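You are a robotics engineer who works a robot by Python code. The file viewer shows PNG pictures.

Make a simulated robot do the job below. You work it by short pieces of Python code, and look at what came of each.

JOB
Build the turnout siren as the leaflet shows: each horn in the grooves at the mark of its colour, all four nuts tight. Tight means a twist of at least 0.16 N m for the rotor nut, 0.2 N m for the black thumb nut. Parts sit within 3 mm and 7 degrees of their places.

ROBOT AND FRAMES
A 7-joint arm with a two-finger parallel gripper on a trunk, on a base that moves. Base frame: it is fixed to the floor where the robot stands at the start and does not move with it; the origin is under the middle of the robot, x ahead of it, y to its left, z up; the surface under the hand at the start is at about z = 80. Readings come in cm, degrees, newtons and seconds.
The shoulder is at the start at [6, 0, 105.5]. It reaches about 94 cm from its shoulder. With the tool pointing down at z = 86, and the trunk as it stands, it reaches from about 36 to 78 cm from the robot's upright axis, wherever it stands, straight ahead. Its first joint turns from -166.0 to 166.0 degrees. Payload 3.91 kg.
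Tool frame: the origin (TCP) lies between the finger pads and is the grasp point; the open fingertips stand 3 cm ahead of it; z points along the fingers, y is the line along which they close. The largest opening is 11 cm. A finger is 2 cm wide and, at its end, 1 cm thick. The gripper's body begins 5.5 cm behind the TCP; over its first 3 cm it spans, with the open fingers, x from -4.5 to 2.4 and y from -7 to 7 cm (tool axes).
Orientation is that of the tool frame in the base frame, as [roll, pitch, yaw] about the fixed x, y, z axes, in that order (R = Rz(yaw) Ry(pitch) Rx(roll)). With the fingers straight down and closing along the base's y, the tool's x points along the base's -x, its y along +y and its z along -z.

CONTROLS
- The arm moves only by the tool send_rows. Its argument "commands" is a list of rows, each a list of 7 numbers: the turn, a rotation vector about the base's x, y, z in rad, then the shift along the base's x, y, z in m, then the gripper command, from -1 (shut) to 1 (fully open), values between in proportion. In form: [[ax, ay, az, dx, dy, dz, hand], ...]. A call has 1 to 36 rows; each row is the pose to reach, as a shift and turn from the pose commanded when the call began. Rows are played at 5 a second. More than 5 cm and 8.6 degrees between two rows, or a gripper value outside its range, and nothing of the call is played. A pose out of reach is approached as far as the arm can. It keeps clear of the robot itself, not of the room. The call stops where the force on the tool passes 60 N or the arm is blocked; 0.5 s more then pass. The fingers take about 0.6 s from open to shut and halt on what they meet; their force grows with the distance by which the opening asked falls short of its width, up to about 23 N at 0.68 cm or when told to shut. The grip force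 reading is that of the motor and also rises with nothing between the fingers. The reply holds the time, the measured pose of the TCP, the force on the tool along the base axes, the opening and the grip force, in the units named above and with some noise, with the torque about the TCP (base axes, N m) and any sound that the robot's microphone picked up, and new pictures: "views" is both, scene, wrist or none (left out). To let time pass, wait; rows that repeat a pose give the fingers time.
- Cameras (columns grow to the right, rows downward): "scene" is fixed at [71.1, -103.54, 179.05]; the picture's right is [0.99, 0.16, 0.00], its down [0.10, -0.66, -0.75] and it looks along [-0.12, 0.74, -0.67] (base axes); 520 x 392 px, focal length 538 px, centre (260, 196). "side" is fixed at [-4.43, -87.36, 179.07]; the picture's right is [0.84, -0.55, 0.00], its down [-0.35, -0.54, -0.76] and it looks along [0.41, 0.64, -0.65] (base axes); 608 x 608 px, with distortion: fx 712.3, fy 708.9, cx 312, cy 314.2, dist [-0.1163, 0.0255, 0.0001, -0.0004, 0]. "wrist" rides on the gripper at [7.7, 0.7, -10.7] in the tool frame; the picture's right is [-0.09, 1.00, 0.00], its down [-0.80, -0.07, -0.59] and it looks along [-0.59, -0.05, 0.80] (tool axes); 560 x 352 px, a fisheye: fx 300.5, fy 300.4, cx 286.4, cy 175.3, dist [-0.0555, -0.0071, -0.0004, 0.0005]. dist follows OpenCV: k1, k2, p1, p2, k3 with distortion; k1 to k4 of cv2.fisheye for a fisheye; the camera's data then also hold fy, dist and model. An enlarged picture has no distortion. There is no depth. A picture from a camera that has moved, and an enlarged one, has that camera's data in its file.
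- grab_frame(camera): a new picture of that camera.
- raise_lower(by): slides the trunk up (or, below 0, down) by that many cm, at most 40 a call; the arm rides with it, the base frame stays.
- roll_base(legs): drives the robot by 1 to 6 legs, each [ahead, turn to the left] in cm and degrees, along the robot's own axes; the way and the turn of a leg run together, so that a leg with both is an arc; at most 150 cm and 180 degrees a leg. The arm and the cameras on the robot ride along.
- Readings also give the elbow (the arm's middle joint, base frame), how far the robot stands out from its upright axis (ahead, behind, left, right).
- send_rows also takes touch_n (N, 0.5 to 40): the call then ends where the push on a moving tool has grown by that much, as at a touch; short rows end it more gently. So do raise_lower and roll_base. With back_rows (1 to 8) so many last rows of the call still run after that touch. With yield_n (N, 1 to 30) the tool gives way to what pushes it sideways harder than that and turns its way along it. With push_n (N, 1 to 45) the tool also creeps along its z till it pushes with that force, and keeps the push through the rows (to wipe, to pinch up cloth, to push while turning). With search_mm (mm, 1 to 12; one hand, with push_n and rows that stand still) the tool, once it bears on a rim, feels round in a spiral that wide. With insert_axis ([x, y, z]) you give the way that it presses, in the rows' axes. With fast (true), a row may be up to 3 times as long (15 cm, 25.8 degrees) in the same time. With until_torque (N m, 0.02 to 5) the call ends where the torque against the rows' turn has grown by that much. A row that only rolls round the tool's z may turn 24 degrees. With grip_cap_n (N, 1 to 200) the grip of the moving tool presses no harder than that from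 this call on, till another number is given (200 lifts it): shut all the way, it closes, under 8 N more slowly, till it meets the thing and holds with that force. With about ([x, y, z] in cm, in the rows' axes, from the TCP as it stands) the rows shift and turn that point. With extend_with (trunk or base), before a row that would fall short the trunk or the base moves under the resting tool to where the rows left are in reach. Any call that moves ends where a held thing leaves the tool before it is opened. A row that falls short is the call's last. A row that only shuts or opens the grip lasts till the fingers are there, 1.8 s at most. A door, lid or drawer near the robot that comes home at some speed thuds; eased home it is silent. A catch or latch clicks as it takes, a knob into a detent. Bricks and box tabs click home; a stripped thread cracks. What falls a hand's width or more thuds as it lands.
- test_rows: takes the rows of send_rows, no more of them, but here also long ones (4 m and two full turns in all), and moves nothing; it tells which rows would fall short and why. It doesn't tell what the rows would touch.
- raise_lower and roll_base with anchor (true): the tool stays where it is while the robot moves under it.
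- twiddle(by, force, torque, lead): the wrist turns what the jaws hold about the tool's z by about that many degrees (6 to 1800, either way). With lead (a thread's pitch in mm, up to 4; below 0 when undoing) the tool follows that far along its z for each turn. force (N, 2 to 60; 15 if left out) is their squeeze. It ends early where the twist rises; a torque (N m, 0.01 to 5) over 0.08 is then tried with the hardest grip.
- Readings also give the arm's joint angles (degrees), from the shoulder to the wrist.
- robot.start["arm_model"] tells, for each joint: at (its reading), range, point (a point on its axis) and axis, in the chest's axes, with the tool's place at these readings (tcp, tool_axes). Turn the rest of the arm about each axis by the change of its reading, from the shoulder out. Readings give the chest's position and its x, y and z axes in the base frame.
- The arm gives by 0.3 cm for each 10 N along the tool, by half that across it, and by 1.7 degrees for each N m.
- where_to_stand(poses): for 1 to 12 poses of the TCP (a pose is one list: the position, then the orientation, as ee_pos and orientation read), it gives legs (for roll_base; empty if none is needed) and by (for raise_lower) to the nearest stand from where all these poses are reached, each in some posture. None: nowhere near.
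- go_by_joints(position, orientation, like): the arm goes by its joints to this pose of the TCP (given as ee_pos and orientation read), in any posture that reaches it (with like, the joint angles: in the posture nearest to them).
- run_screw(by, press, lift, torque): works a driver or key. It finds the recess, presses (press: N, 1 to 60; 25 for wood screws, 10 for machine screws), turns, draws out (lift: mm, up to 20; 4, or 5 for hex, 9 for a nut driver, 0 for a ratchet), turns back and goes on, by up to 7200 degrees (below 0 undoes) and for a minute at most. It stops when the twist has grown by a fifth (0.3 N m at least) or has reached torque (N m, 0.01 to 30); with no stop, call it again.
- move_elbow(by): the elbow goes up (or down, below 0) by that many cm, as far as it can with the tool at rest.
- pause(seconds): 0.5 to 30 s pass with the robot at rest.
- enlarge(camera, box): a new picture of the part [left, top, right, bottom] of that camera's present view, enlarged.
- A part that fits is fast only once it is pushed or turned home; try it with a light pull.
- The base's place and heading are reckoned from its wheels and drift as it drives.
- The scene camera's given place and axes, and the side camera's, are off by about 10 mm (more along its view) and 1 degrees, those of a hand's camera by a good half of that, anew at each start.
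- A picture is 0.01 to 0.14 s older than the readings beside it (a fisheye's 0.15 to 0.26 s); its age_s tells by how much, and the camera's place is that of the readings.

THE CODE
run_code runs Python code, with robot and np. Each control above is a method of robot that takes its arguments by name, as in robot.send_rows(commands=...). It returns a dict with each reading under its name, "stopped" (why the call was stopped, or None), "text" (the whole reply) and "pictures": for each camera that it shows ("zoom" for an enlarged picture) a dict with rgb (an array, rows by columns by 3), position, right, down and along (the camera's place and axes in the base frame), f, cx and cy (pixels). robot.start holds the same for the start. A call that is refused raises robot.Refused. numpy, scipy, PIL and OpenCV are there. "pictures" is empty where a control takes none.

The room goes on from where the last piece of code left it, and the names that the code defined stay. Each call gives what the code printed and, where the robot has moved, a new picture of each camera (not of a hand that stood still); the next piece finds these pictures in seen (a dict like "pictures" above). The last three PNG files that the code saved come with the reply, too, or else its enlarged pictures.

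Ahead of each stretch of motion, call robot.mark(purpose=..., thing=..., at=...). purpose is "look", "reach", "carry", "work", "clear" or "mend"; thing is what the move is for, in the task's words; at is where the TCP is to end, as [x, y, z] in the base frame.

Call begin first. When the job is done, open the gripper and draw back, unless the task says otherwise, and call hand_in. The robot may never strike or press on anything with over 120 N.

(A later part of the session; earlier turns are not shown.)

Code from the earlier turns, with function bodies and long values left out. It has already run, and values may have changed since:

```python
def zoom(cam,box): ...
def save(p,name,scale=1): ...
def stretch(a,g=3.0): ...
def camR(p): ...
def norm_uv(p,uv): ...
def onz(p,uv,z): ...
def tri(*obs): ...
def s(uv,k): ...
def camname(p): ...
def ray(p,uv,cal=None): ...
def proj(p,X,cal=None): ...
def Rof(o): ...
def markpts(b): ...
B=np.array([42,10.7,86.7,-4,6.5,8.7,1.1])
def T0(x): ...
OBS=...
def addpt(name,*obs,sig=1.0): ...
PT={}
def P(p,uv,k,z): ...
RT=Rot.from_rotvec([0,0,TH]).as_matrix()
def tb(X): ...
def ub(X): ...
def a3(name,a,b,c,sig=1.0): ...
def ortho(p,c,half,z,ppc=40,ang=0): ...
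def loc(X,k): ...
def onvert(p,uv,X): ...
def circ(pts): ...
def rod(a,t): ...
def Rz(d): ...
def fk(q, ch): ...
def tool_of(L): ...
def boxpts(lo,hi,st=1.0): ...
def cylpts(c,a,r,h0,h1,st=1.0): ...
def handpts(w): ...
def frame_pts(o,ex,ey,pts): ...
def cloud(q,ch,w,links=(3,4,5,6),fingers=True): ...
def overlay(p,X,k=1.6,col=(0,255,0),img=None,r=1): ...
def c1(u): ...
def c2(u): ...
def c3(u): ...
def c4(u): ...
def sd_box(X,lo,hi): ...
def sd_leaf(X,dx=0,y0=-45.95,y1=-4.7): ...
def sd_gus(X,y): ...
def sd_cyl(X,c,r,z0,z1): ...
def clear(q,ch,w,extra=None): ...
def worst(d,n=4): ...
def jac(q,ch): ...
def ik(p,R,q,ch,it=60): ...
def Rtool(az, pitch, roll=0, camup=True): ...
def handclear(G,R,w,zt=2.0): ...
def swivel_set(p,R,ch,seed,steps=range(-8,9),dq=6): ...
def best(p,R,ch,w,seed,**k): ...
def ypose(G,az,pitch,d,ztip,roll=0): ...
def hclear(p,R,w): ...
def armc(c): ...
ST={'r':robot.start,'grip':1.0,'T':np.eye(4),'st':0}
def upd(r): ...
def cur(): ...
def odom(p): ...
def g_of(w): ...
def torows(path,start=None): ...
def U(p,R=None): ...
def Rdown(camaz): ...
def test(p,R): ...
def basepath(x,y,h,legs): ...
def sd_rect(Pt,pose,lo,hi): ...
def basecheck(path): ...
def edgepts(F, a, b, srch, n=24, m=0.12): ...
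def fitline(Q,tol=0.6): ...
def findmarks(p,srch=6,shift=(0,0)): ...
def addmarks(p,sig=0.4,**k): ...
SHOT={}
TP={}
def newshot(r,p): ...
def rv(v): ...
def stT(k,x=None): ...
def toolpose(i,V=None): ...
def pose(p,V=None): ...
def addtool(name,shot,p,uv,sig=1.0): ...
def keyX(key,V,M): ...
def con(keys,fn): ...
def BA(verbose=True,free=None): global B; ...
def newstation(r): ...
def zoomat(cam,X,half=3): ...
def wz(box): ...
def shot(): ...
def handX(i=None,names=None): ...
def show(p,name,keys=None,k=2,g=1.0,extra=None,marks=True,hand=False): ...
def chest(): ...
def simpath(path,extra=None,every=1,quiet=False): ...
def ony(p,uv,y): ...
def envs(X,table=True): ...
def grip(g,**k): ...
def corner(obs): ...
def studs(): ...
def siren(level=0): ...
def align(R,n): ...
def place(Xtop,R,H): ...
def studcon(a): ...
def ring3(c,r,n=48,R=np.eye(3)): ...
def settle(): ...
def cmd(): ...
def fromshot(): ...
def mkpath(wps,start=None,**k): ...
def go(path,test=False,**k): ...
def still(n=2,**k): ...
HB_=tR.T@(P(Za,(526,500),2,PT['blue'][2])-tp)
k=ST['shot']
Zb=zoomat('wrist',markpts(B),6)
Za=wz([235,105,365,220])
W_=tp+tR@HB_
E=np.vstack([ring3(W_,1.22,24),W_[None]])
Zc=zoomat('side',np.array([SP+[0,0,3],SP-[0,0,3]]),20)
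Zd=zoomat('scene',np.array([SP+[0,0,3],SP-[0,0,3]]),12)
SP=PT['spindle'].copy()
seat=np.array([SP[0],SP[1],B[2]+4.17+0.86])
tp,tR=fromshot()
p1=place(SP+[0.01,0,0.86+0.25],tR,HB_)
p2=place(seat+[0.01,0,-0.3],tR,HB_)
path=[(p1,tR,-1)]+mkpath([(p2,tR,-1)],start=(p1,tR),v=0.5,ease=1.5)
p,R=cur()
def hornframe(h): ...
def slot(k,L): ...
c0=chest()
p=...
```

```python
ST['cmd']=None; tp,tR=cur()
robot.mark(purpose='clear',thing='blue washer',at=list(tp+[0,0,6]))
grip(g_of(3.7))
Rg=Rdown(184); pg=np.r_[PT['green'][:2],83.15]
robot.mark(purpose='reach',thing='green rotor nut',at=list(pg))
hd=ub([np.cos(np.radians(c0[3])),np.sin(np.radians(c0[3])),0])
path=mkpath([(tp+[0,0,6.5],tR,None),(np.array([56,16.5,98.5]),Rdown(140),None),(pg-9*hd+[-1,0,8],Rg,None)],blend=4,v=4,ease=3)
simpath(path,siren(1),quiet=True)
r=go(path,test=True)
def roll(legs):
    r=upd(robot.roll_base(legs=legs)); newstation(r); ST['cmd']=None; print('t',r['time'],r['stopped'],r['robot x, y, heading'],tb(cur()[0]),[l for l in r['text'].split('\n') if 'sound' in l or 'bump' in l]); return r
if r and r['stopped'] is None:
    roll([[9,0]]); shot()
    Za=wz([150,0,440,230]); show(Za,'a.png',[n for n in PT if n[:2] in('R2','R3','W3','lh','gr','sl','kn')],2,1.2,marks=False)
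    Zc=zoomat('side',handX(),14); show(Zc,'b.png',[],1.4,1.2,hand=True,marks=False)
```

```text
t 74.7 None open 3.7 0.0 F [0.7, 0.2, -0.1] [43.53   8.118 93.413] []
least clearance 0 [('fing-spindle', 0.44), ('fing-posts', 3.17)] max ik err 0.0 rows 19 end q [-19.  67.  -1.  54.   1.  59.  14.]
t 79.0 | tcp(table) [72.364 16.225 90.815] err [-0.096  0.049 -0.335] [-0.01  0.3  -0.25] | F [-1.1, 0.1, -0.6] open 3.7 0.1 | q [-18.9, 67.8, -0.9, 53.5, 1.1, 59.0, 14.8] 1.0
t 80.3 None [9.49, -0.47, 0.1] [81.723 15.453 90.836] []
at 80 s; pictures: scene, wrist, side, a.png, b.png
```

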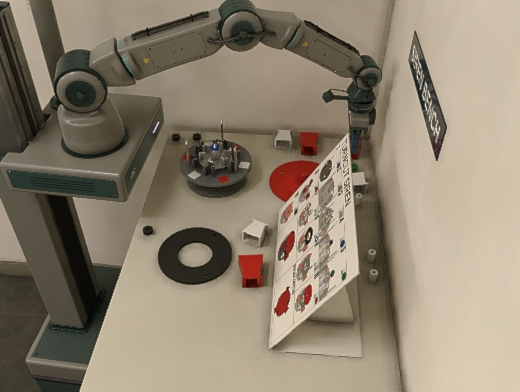

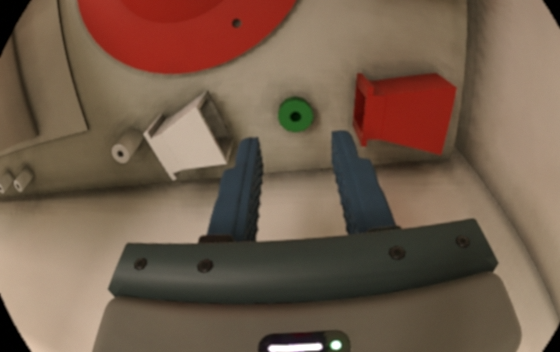

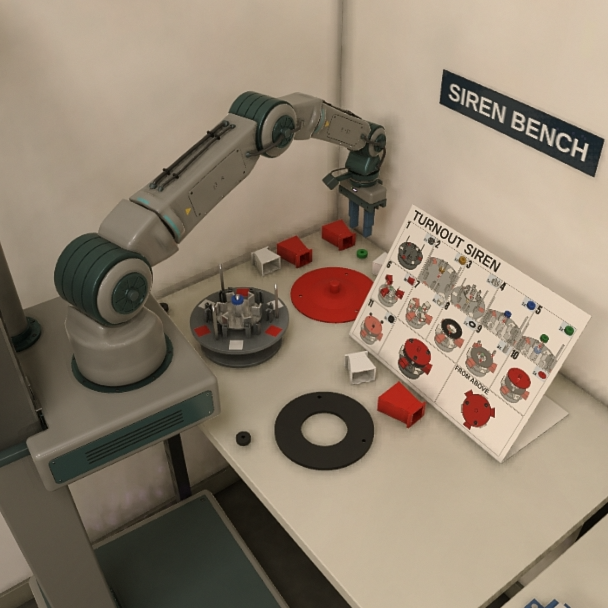

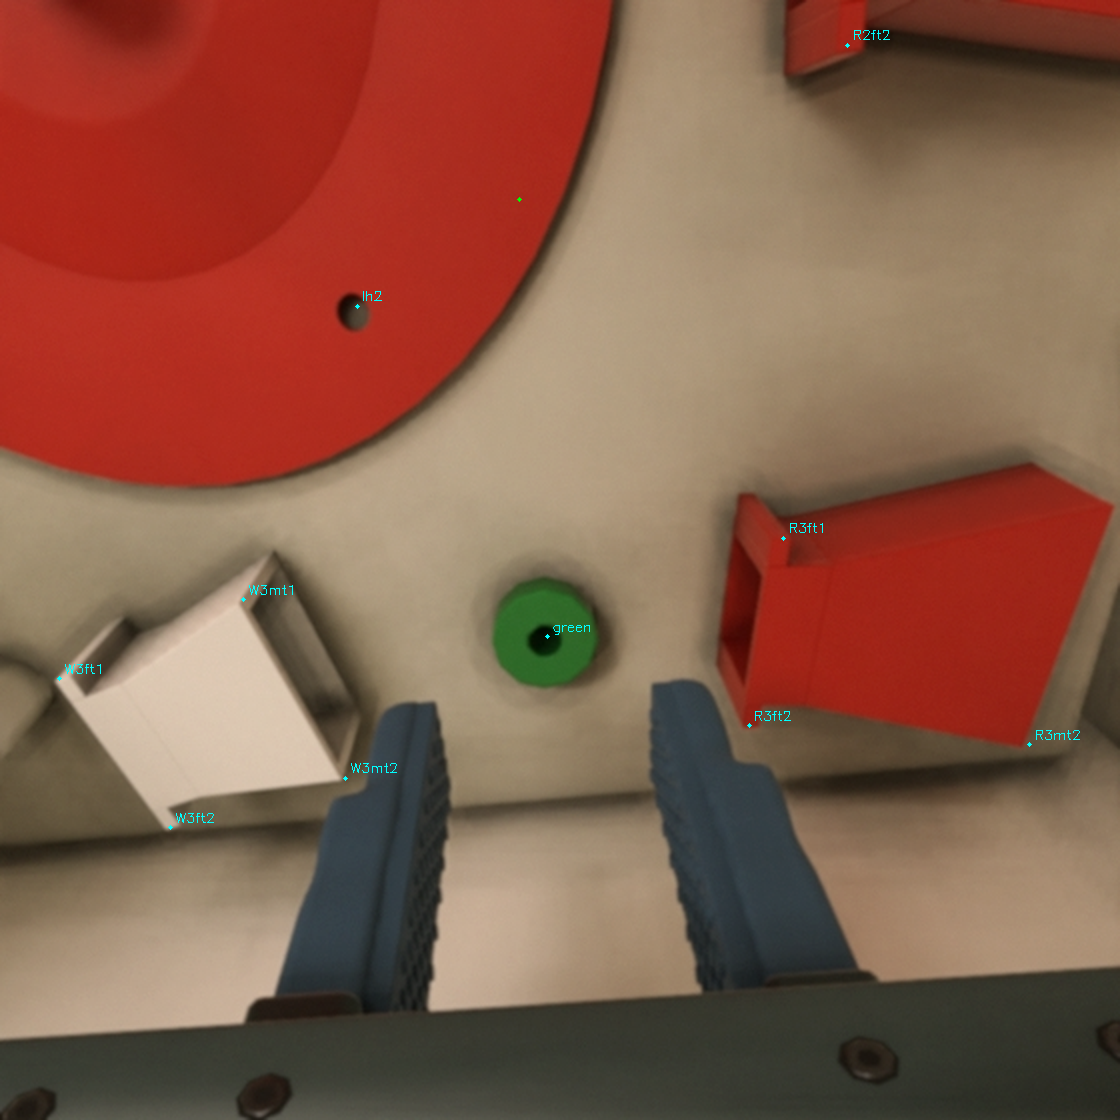

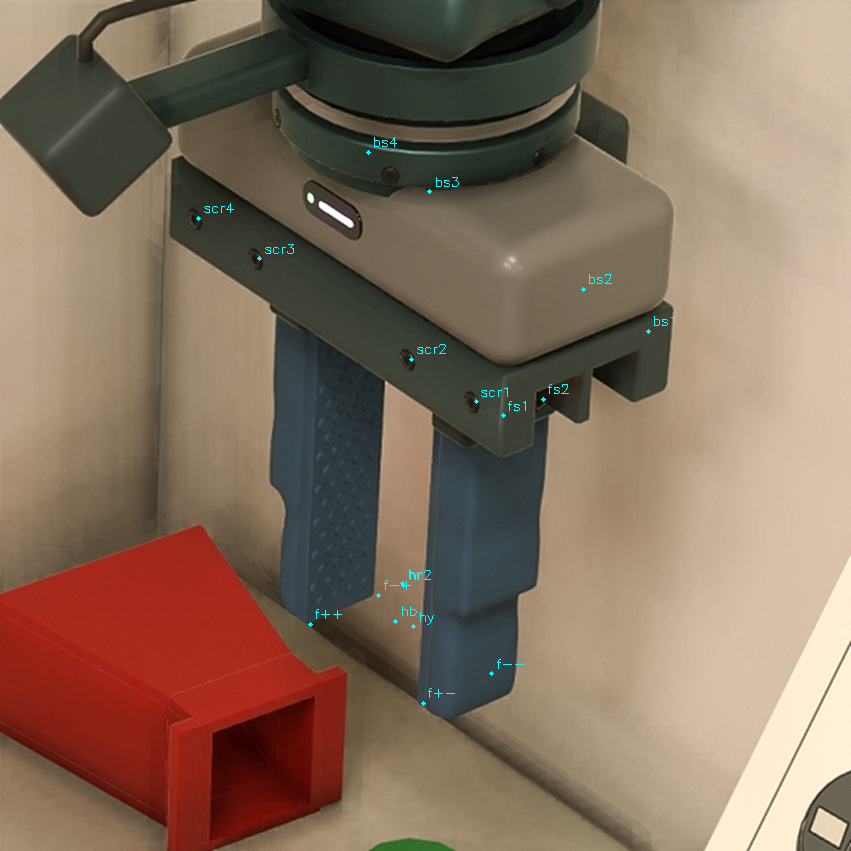

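```python
k=ST['shot']
for n in('hr2','hb'): TP.pop(n,None)
OBS[:]=[o for o in OBS if not(o[2][0]=='pt' and o[2][1]=='R3ft1')]
addpt('R3ft1',(Zc,s((184,732),1.4)),sig=1.5)
for n,uv in dict(lh2=(353,312),green=(545,640),W3mt1=(241,602),W3mt2=(343,780),W3ft1=(54,681),W3ft2=(168,831),R3ft1=(768,567),R3ft2=(745,729),R3mt2=(1026,748),R3mt1=(1114,506)).items(): addpt(n,(Za,s(uv,2)),sig=1.0)
for n,uv in {'scr4':(195,219),'scr3':(256,259),'scr2':(407,359),'scr1':(472,402)}.items(): addtool(n,k,Zc,s(uv,1.4))
BA(); print(PT['green'],[ (h,hornframe(h)) for h in('R3','W3')])
gz=PT['green'][2]; print('green corners',[np.linalg.norm((P(Za,u,2,gz)-PT['green'])[:2]).round(2) for u in[(492,638),(598,643),(543,688)]])
tp,tR=fromshot(); pg=np.r_[PT['green'][:2],83.25]
path=mkpath([(pg+[0,0,2.5],Rg,None),(pg,Rg,None)],v=2.2,ease=2.5,blend=1.5); simpath(path,quiet=True)
r=go(path,test=True); grip(-1); shot()
Za=wz([235,105,365,220]); show(Za,'a.png',['green'],2,1.3)
```

```text
rms 0.42
 big ('pt', 'R3ft1') side None [ 5.3 -0.5]
 big ('pt', 'R3ft1') wrist 24 [ 0.6 -5. ]
B [42.83  11.544 86.172 -3.07   6.8    9.41   1.305] [0.075 0.076 0.05  0.094 0.009 0.012 0.002]
('cam', 'wrist') [ 0.743 -0.009  0.164] [-0.586 -0.298 -0.737] +- [0.05 0.04 0.05] [0.01 0.02 0.04]
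('cam', 'side') [ 0.076 -0.082 -0.025] [ 0.445 -0.459  0.008] +- [0.03 0.07 0.07] [0.18 0.08 0.17]
('cam', 'scene') [-0.122  0.861 -0.057] [ 0.127 -0.02   0.794] +- [0.03 0.07 0.07] [0.2  0.09 0.18]
('st', 1) [0.005 0.002 0.956] [ 0.383 -0.089 -0.011] +- [0.03 0.03 0.11] [0.12 0.14 0.03]
('st', 2) [ 0.006 -0.002  0.357] [-0.198 -0.511 -0.   ] +- [0.03 0.03 0.09] [0.09 0.12 0.03]
('shot', 23) [-0.021  0.006 -0.041] [ 0.032 -0.055 -0.07 ] +- [0.1  0.08 0.05] [0.03 0.04 0.03]
('shot', 24) [0.061 0.079 0.004] [-0.001 -0.001 -0.007] +- [0.09 0.09 0.12] [0.1  0.1  0.06]
('st', 3) [0.004 0.006 0.452] [-0.25  -0.515 -0.001] +- [0.03 0.03 0.19] [0.16 0.26 0.03]
[81.007 21.775 81.41 ] [('R3', (array([80.359, 30.042, 83.529]), np.float64(90.64187247655055), np.float64(89.70964825588398), np.float64(6.9837891618388))), ('W3', (array([82.132, 13.446, 83.534]), np.float64(108.47116954843597), np.float64(108.65114974347777), np.float64(5.022644137722093)))]
green corners [np.float64(1.33), np.float64(1.35), np.float64(1.34)]
least clearance 5 [('body-wall', 1.67), ('fore-wall', 2.14)] max ik err 0.0 rows 6 end q [-19.  78.  -1.  45.   1.  57.  15.]
t 82.0 | tcp(table) [82.517 15.552 83.424] err [0.074 0.062 0.174] [0.   0.01 0.25] | F [0.0, 0.5, 0.0] open 3.7 0.1 | q [-18.8, 77.8, -0.8, 45.3, 0.9, 56.8, 14.5] 1.1
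t 82.5 None open 2.61 23.2 F [0.1, 0.1, 0.2] [82.491 15.464 83.264] []
at 83 s; pictures: scene, wrist, side, a.png
```

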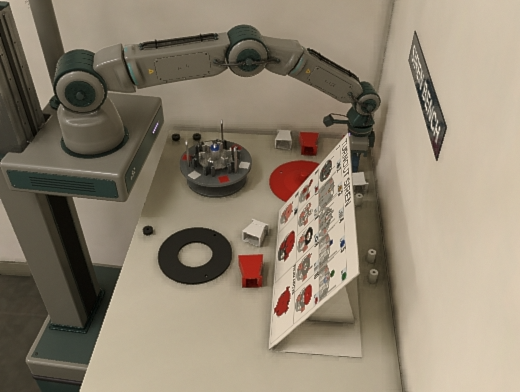

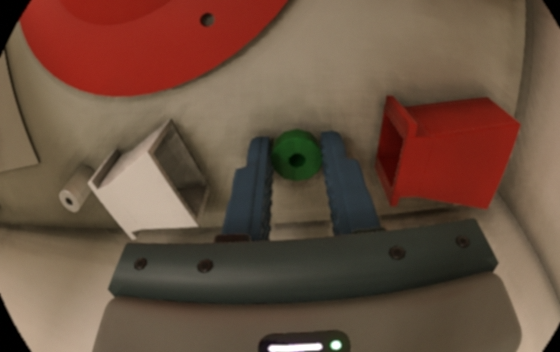

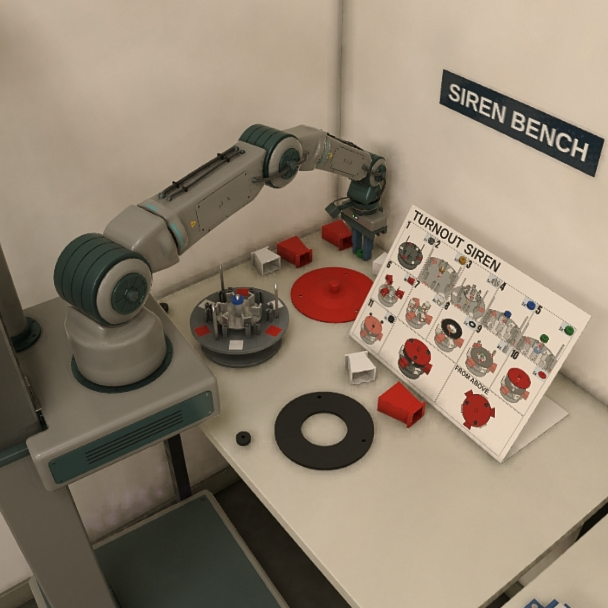

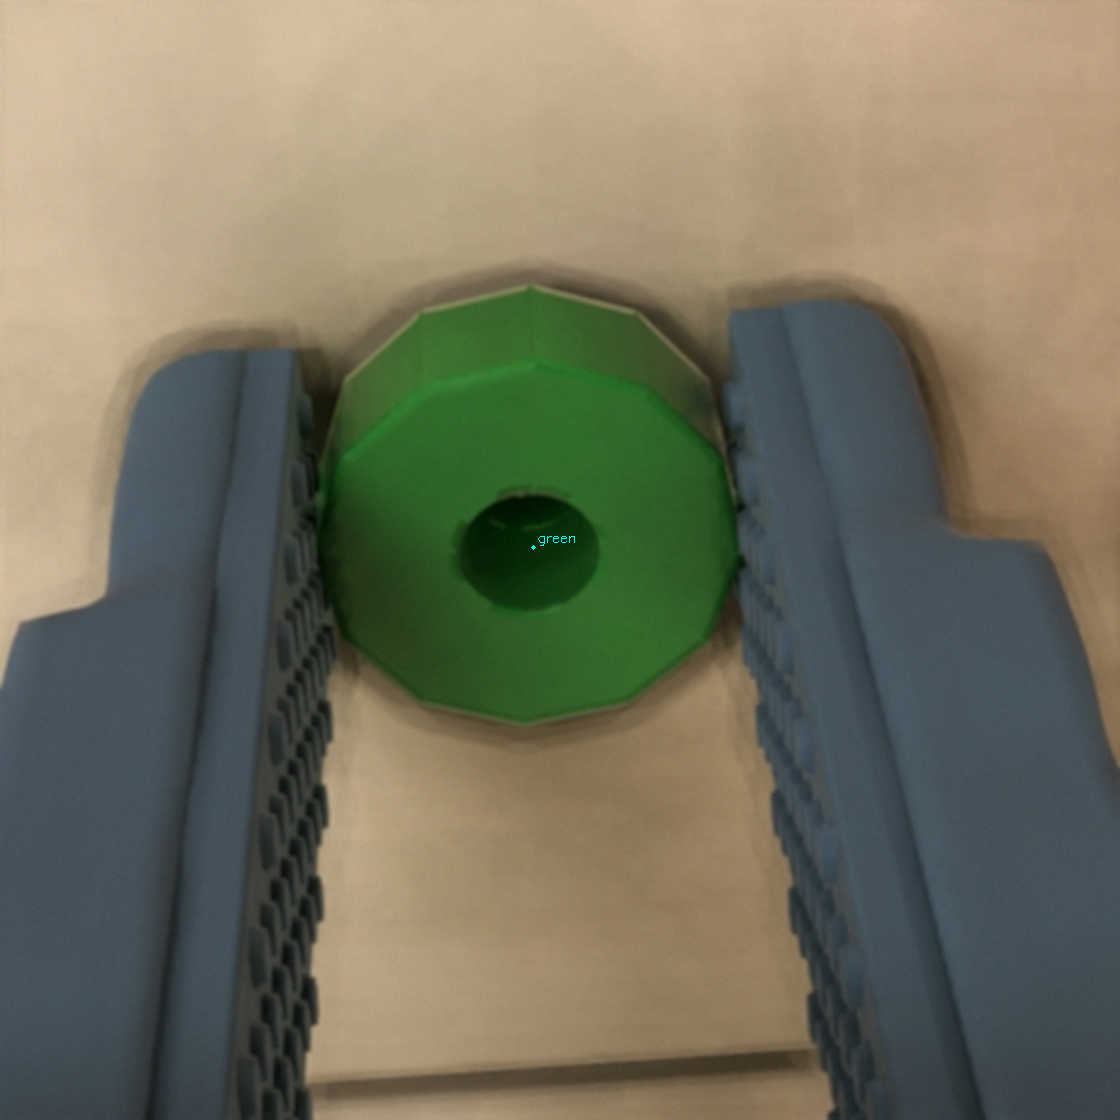

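```python
tp,tR=toolpose(ST['shot']); HG=tR.T@(P(Za,(531,552),2,gz)-tp); NG=tR.T@np.array([0,0,1.]); print(HG,NG); Zheld=Za
OBS[:]=[o for o in OBS if not(o[2][0]=='pt' and o[2][1]=='R3ft1' and o[0].get('_shot') is not None)]
Zb=wz([370,85,530,220]); show(Zb,'a.png',['R3ft1','R3ft2','R3mt1','R3mt2'],2,1.5,marks=False)
Zc=wz([55,110,215,245]); show(Zc,'b.png',['W3ft1','W3ft2','W3mt1','W3mt2','sl3'],2,1.1,marks=False)
```

```text
[-0.004  0.02   1.872] [-0.001 -0.002 -1.   ]
at 83 s; pictures: a.png, b.png
```

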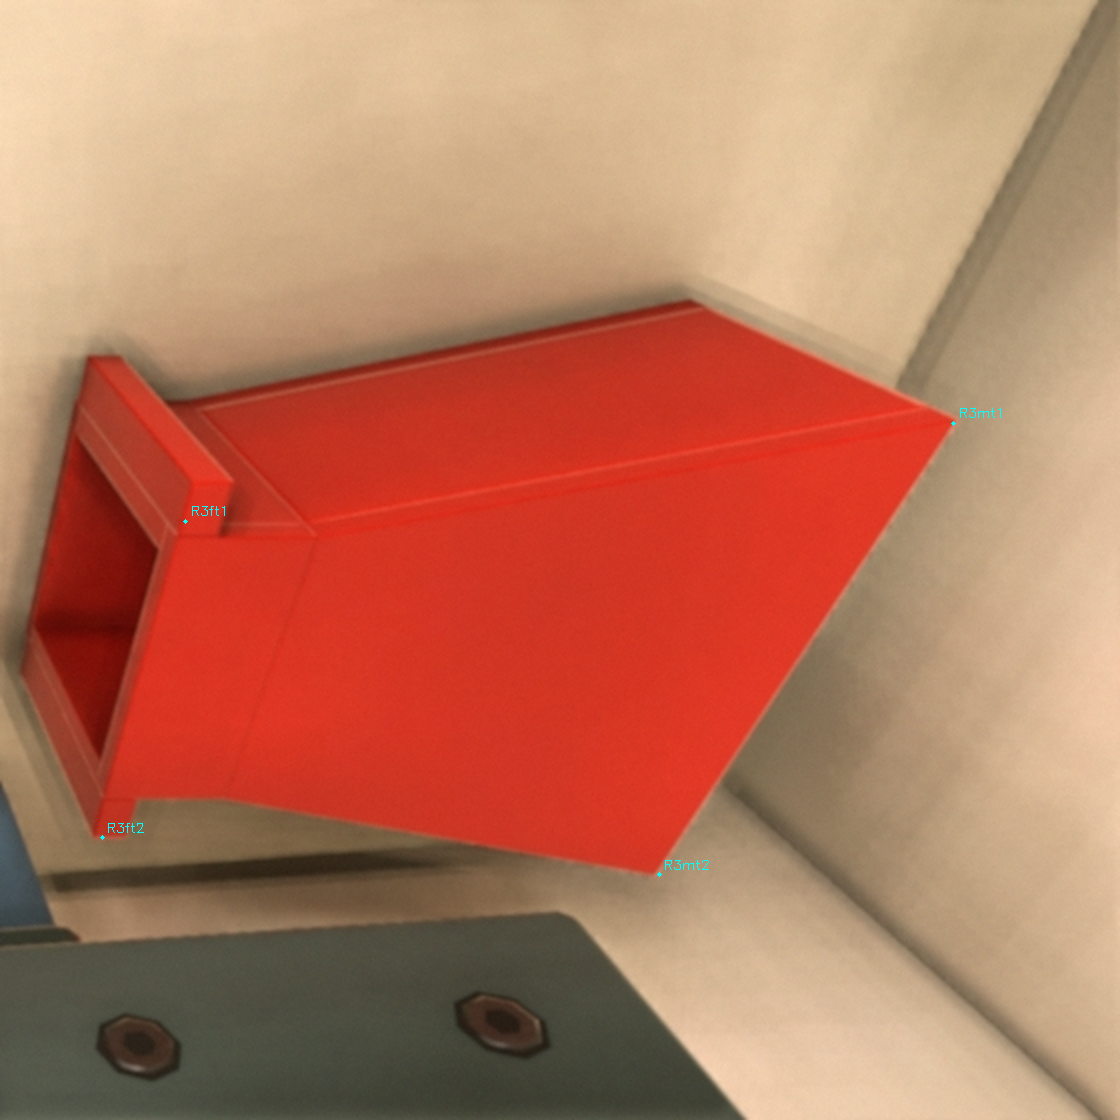

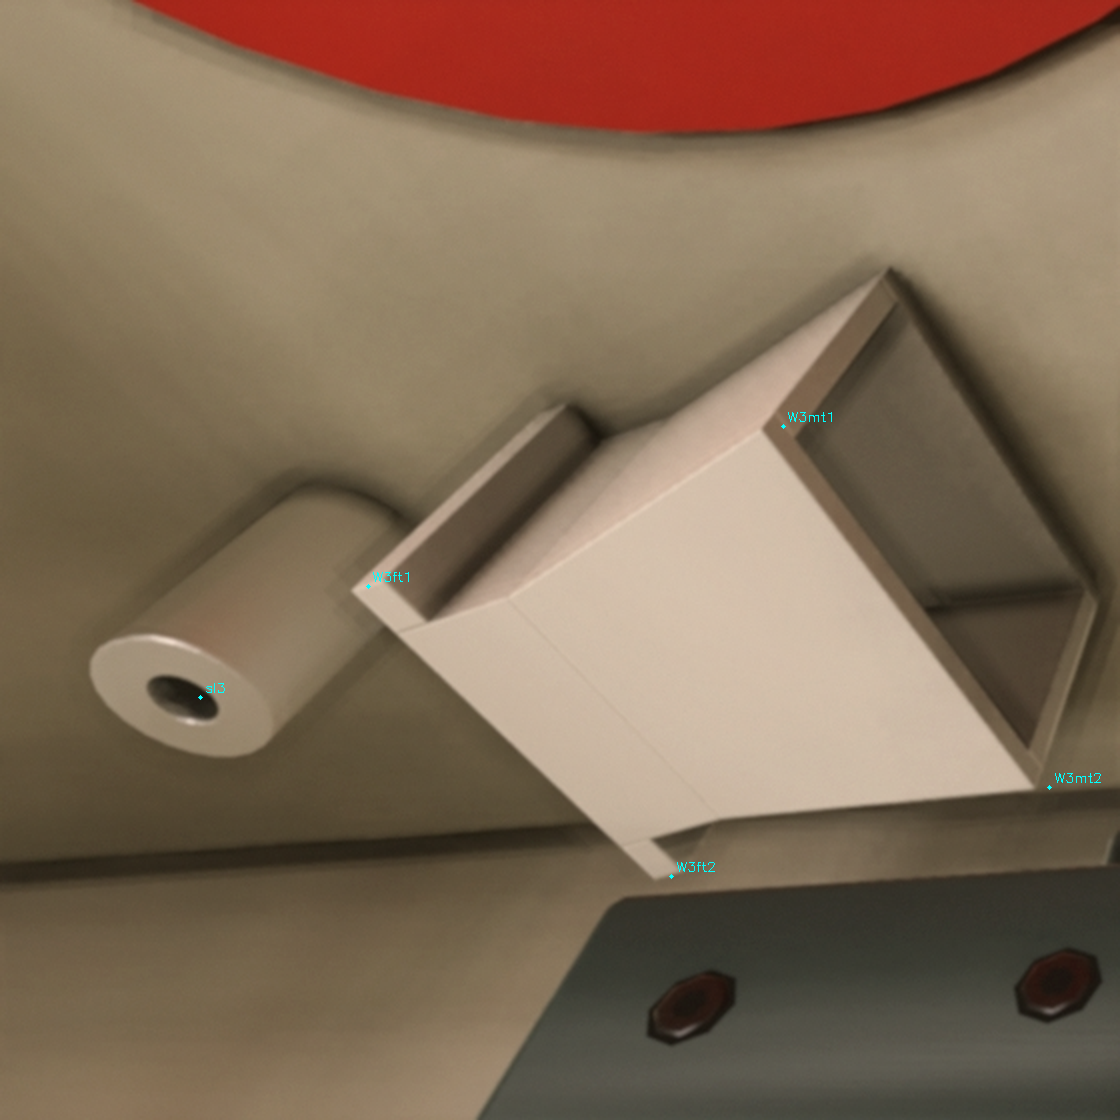

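```python
for n,uv in dict(R3ft1=(192,481),R3ft2=(96,837),R3mt1=(957,422),R3mt2=(657,876)).items(): addpt(n,(Zb,s(uv,2)),sig=1.0)
for n,uv in dict(W3ft1=(351,590),W3ft2=(657,880),W3mt1=(762,430),W3mt2=(1036,789),sl3=(183,699)).items(): addpt(n,(Zc,s(uv,2)),sig=1.0)
BA(False); print([(h,hornframe(h)) for h in('R3','W3')],tb(PT['sl3']))
print('horn bottom',onvert(Zb,s((692,299),2),PT['R3mt1']),onvert(Zb,s((88,356),2),PT['R3ft1']),onvert(Zc,s((889,267),2),PT['W3mt1']),'flange t',np.linalg.norm(P(Zb,(235,482),2,83.53)-P(Zb,(192,481),2,83.53)),np.linalg.norm(PT['R3ft1']-PT['R3ft2']),np.linalg.norm(PT['R3mt1']-PT['R3mt2']))
tp,tR=fromshot(); HG=tR.T@(P(Za,(531,552),2,PT['green'][2])-tp); NG=tR.T@np.array([0,0,1.]); print(HG)
SP=PT['spindle'].copy(); Rp=Rdown(300); hov=place(SP+[0,0,1.41+0.5],Rp,HG)
robot.mark(purpose='carry',thing='green rotor nut',at=list(hov-[0,0,0.5]))
path=mkpath([(tp+[-1,0,7],tR,None),(np.array([68,18.5,97.5]),Rdown(215),None),(hov+[0,0,3.3],Rp,None),(hov,Rp,None)],blend=3,v=4,ease=3)
simpath(path,siren(0),quiet=True)
r=go(path,test=True); settle(); k=ST['shot']
Zb=zoomat('wrist',markpts(B),6); addmarks(Zb,srch=8)
Za=wz([235,105,365,220]); BA(False); tp,tR=toolpose(k); W_=tp+tR@HG; print(SHOT[k]['d'],'nut-spindle',W_-PT['spindle'],np.degrees(tR[:2,2]))
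E=np.vstack([ring3(W_,1.33,24),W_[None]])
show(Za,'a.png',['spindle'],1.6,1.3,extra=E)
Zc=zoomat('side',np.array([SP+[0,0,3],SP-[0,0,3]]),20); show(Zc,'b.png',['spindle'],1.4,1.2,extra=E)
Zd=zoomat('scene',np.array([SP+[0,0,3],SP-[0,0,3]]),12); show(Zd,'c.png',['spindle'],2,1.2,extra=E)
```

```text
[('R3', (array([80.251, 30.038, 83.547]), np.float64(88.86808226656737), np.float64(89.44371860372928), np.float64(6.971617491186199))), ('W3', (array([82.128, 13.444, 83.55 ]), np.float64(108.59347644987933), np.float64(108.70344112103714), np.float64(5.003968219969195)))] [82.975  0.723 82.959]
horn bottom [77.387 33.569 79.98 ] [77.88  26.571 80.122] [78.956 15.011 80.03 ] flange t 0.41797897488710334 4.592780913955067 5.829842074254782
[0.059 0.021 1.776]
least clearance 0 [('body-wall', 1.68), ('fore-wall', 2.17)] max ik err 0.0 rows 21 end q [ -4.  24.  22. 144. -31.  17. -65.]
t 87.2 | tcp(table) [43.452  8.226 95.728] err [-0.128 -0.069  0.07 ] [-0.06  0.32 -0.61] | F [-0.1, 0.8, -0.2] open 2.61 23.4 | q [-3.2, 23.7, 22.3, 143.7, -31.5, 16.9, -64.7] 1.1
16 corners; mean [-0.838 -0.922] sd [0.378 0.482]
[-0.001  0.001  0.    -0.022  0.012 -0.016] nut-spindle [-0.111 -0.031  1.943] [-0.28  -0.094]
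at 88 s; pictures: scene, wrist, side, a.png, b.png, c.png
```

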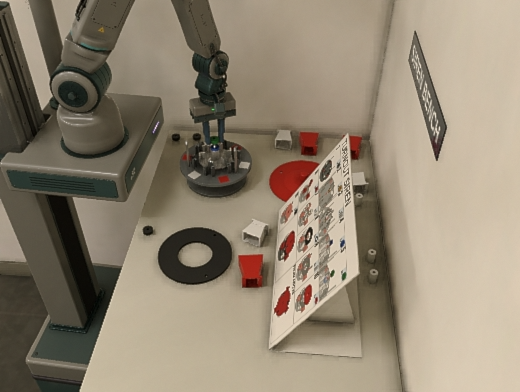

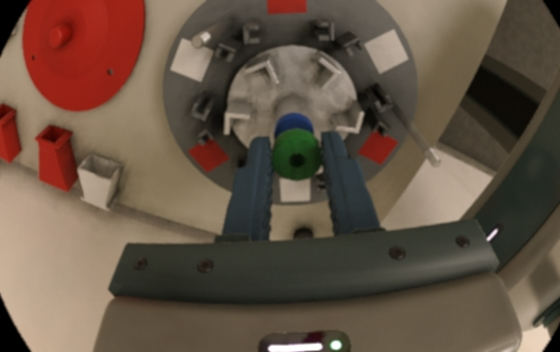

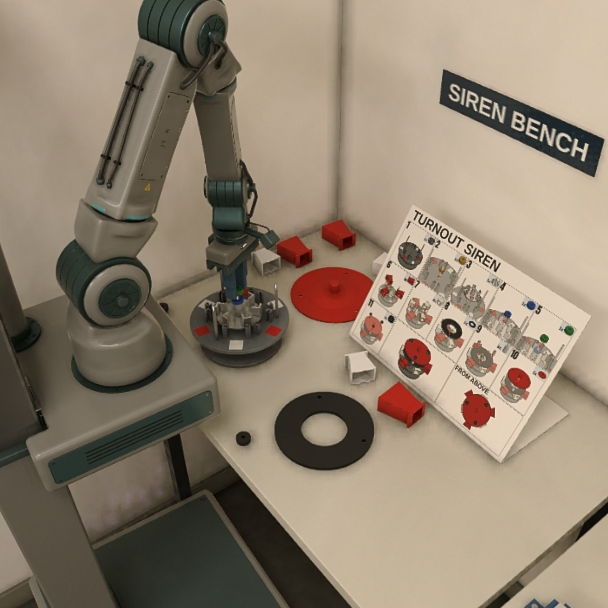

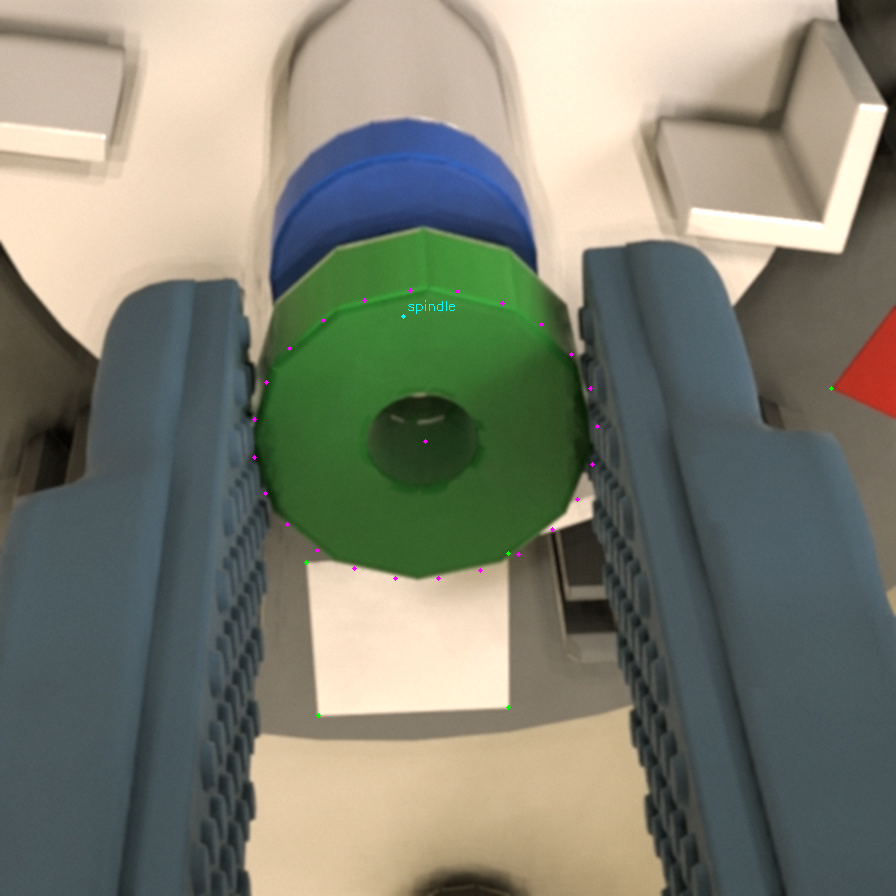

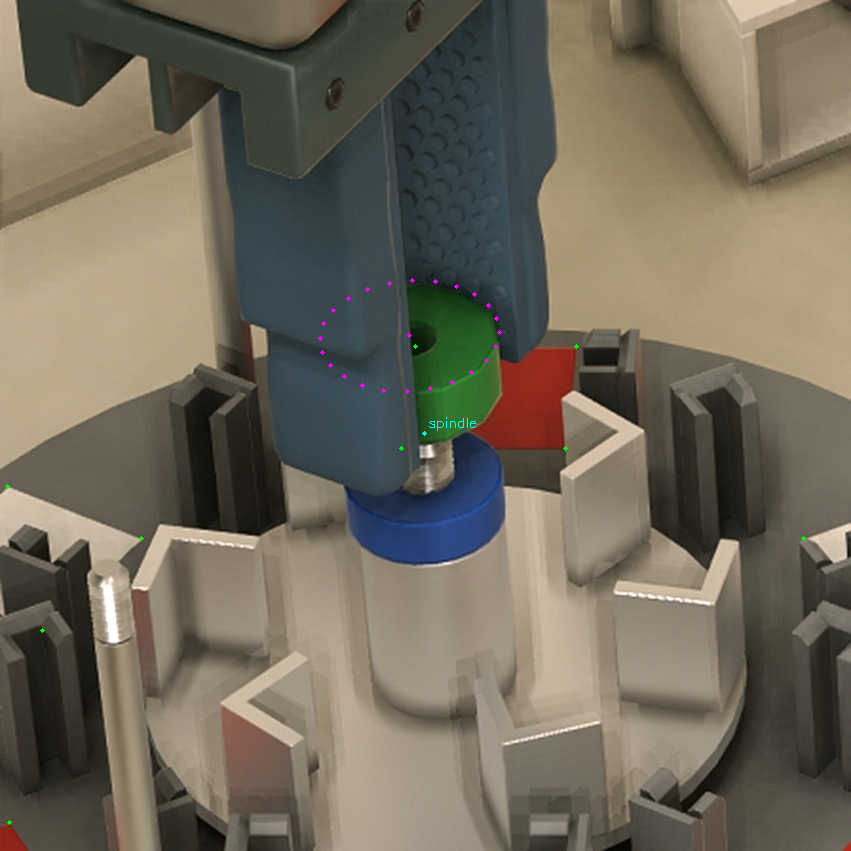

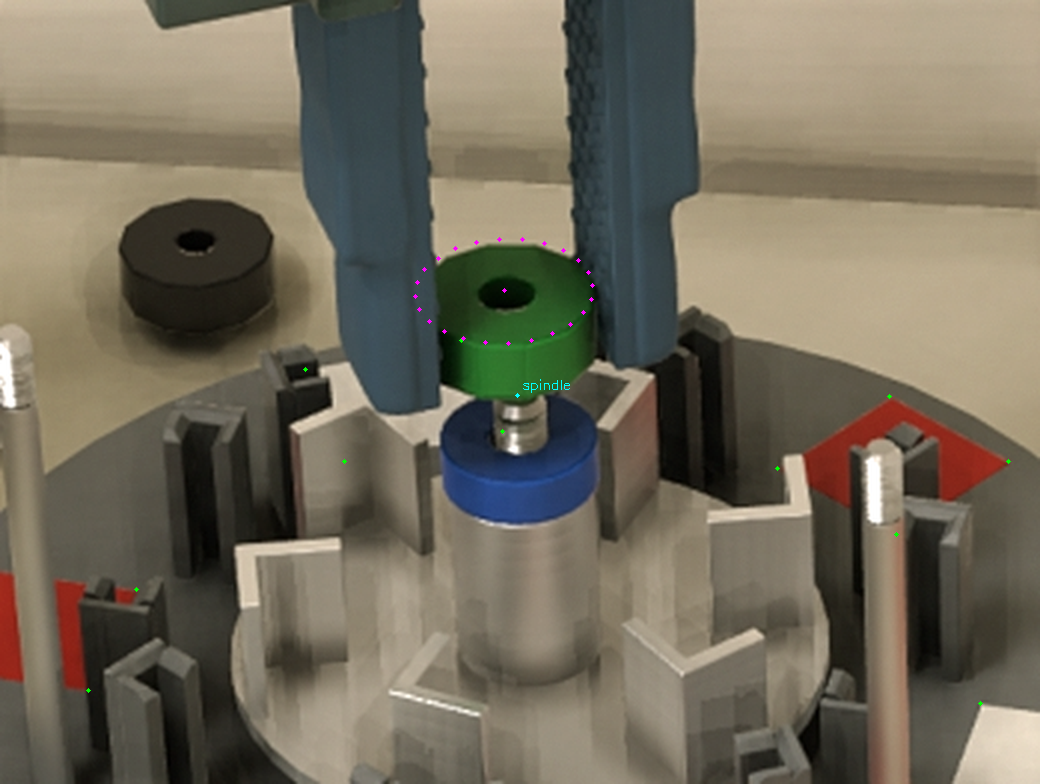

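```python
X,e=tri((Za,s((423.5,440),1.6)),(Zd,s((506,293),2)),(Zc,s((409,339),1.4))); tp,tR=fromshot(); HG=tR.T@(X-tp); print(X-PT['spindle'],e,HG)
SP=PT['spindle'].copy(); Rp=align(tR,np.array([0,0,-1.]))
p1=place(SP+[0,0,1.41+0.3],Rp,HG); p2=place(SP+[0,0,1.41-0.75],Rp,HG)
path=[(p1,Rp,-1)]+mkpath([(p2,Rp,-1)],start=(p1,Rp),v=0.25,ease=1)
r=go(path,touch_n=3); p,R=cur(); print('nut top - tip',p+R@HG-SP)
```

```text
[-0.105  0.007  1.857] [0.02, 0.02, 0.02] [ 0.029 -0.003  1.862]
t 89.4 | tcp(table) [43.638  8.272 94.976] err [0.059 0.029 0.482] [-0.08 -0.26  0.42] | F [2.9, -0.1, 0.9] open 2.61 22.8 | q [-5.5, 24.6, 19.7, 144.0, -33.7, 14.9, -63.0] 1.1
   ["stopped in row 6: the force on the tool changed by as much as was asked; the commanded pose now lies on the row's line, as far along as the tool got"]
nut top - tip [0.067 0.026 1.142]
at 89 s; pictures: scene, wrist, side
```

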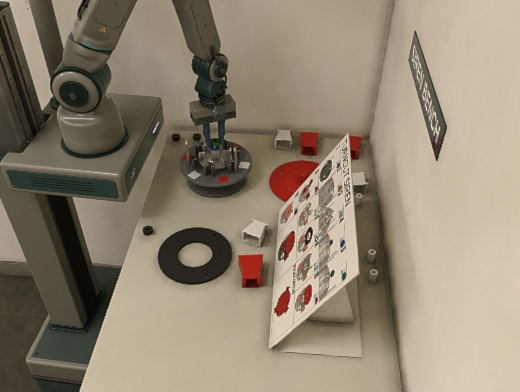

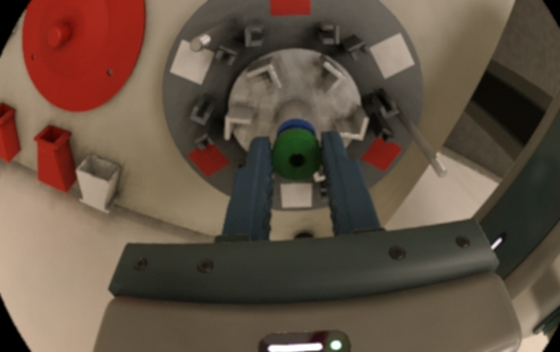

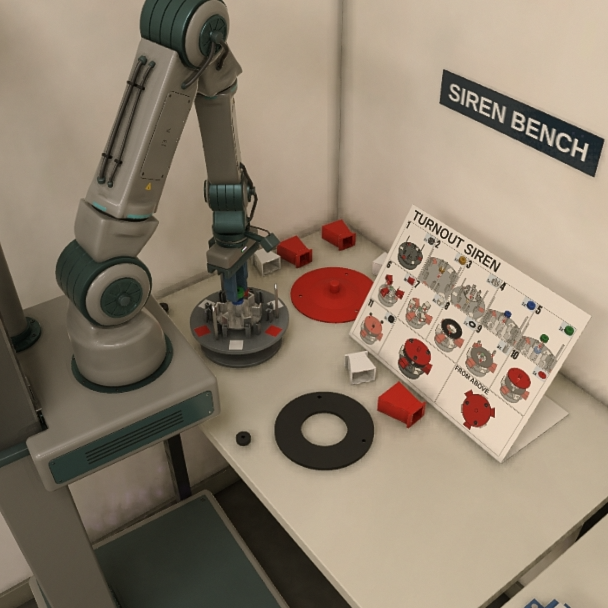

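```python
robot.mark(purpose='work',thing='green rotor nut',at=list(cur()[0]-[0,0,0.45]))
def spin(deg,step=20,dz=0,**k):
    z=Rof(ST['r']['orientation'])[:,2]; n=int(np.ceil(abs(deg)/step))
    rows=[list(map(float,np.r_[z*np.radians(deg*(i+1)/n),z*dz*(i+1)/n/100,ST['grip']])) for i in range(n)]
    r=upd(robot.send_rows(commands=rows,**k)); ST['cmd']=None; brief(r); return r
def brief(r):
    known=('ee_pos','elbow','trunk','robot x','stands out','chest')
    print([l for l in r['text'].split('\n') if not l.startswith(known)])
r=spin(220,push_n=4,until_torque=0.12); p,R=cur(); print('nut top - tip',p+R@HG-SP)
```

```text
['time: 92.0', 'orientation: [179.7, 0.0, 79.2]', 'wrist_force: [1.6, -0.2, 3.4]', 'wrist_torque: [0.09, 0.04, 0.03]', 'opening: 2.61', 'finger_force: 23.2', 'joint angles: [-50.3, 26.5, -29.3, 144.0, 45.8, 17.4, 80.0]', "joints allow a turn about the tool's z of: [120.0, -360.0]"]
nut top - tip [0.114 0.099 1.032]
at 92 s; pictures: scene, wrist, side
```

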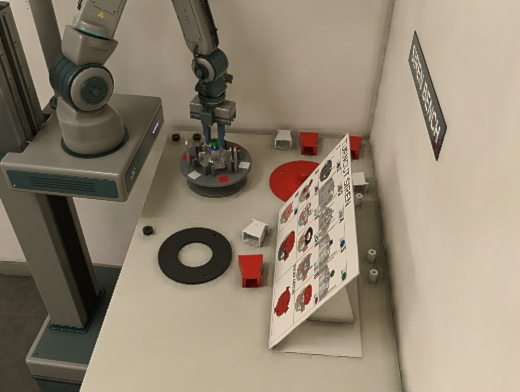

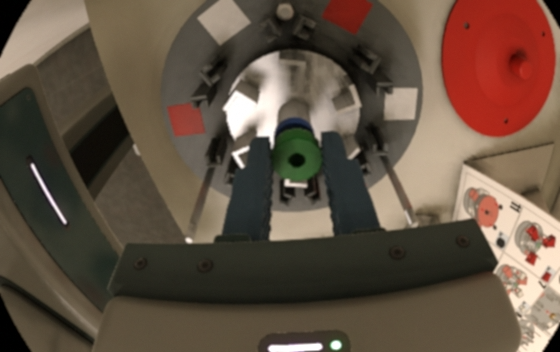

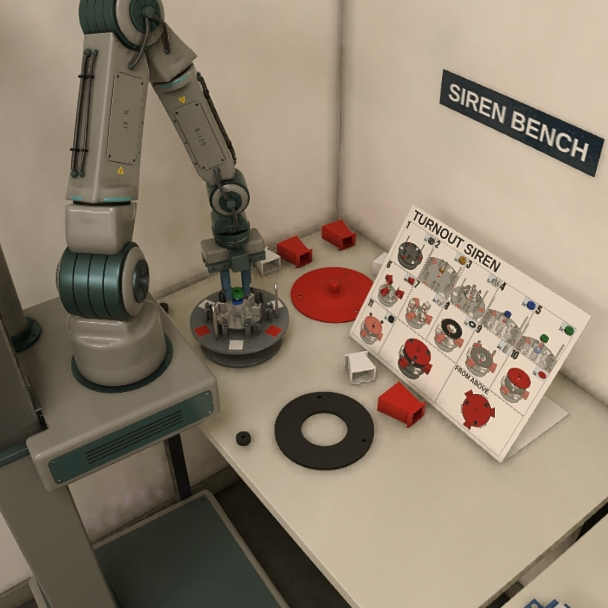

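```python
def nutpics(X,n1='b.png',n2='c.png'):
    Zc=zoomat('side',np.array([X+[0,0,2],X-[0,0,2]]),20); Zd=zoomat('scene',np.array([X+[0,0,2],X-[0,0,2]]),12); return Zc,Zd
Zc0,Zd0=nutpics(SP)
r=upd(robot.twiddle(by=1800,force=15,torque=0.24,lead=1.25)); ST['cmd']=None; brief(r); ST['grip']=g_of(r['opening'])
p,R=cur(); print('nut top - tip',p+R@HG-SP, tb(r['elbow']))
Zc,Zd=nutpics(SP); save(np.hstack([Zc0['rgb'],Zc['rgb']]),'b.png',1.4); save(np.hstack([Zd0['rgb'],Zd['rgb']]),'c.png',1.7)
```

```text
['time: 156.7', 'orientation: [179.3, -0.8, -21.8]', 'wrist_force: [0.4, 0.2, 0.5]', 'mean force: [-0.06, -0.14, 0.26]', 'wrist_torque: [-0.02, 0.01, 0.03]', 'opening: 4.06', 'finger_force: 0.1', 'joint angles: [-66.8, 34.2, -47.6, 143.7, 65.1, 26.0, 163.9]', 'fingers rolled: 1180.0', 'strokes: 8']
nut top - tip [0.075 0.024 0.622] [ 28.625  17.997 145.47 ]
at 157 s; pictures: scene, wrist, side, b.png, c.png
```

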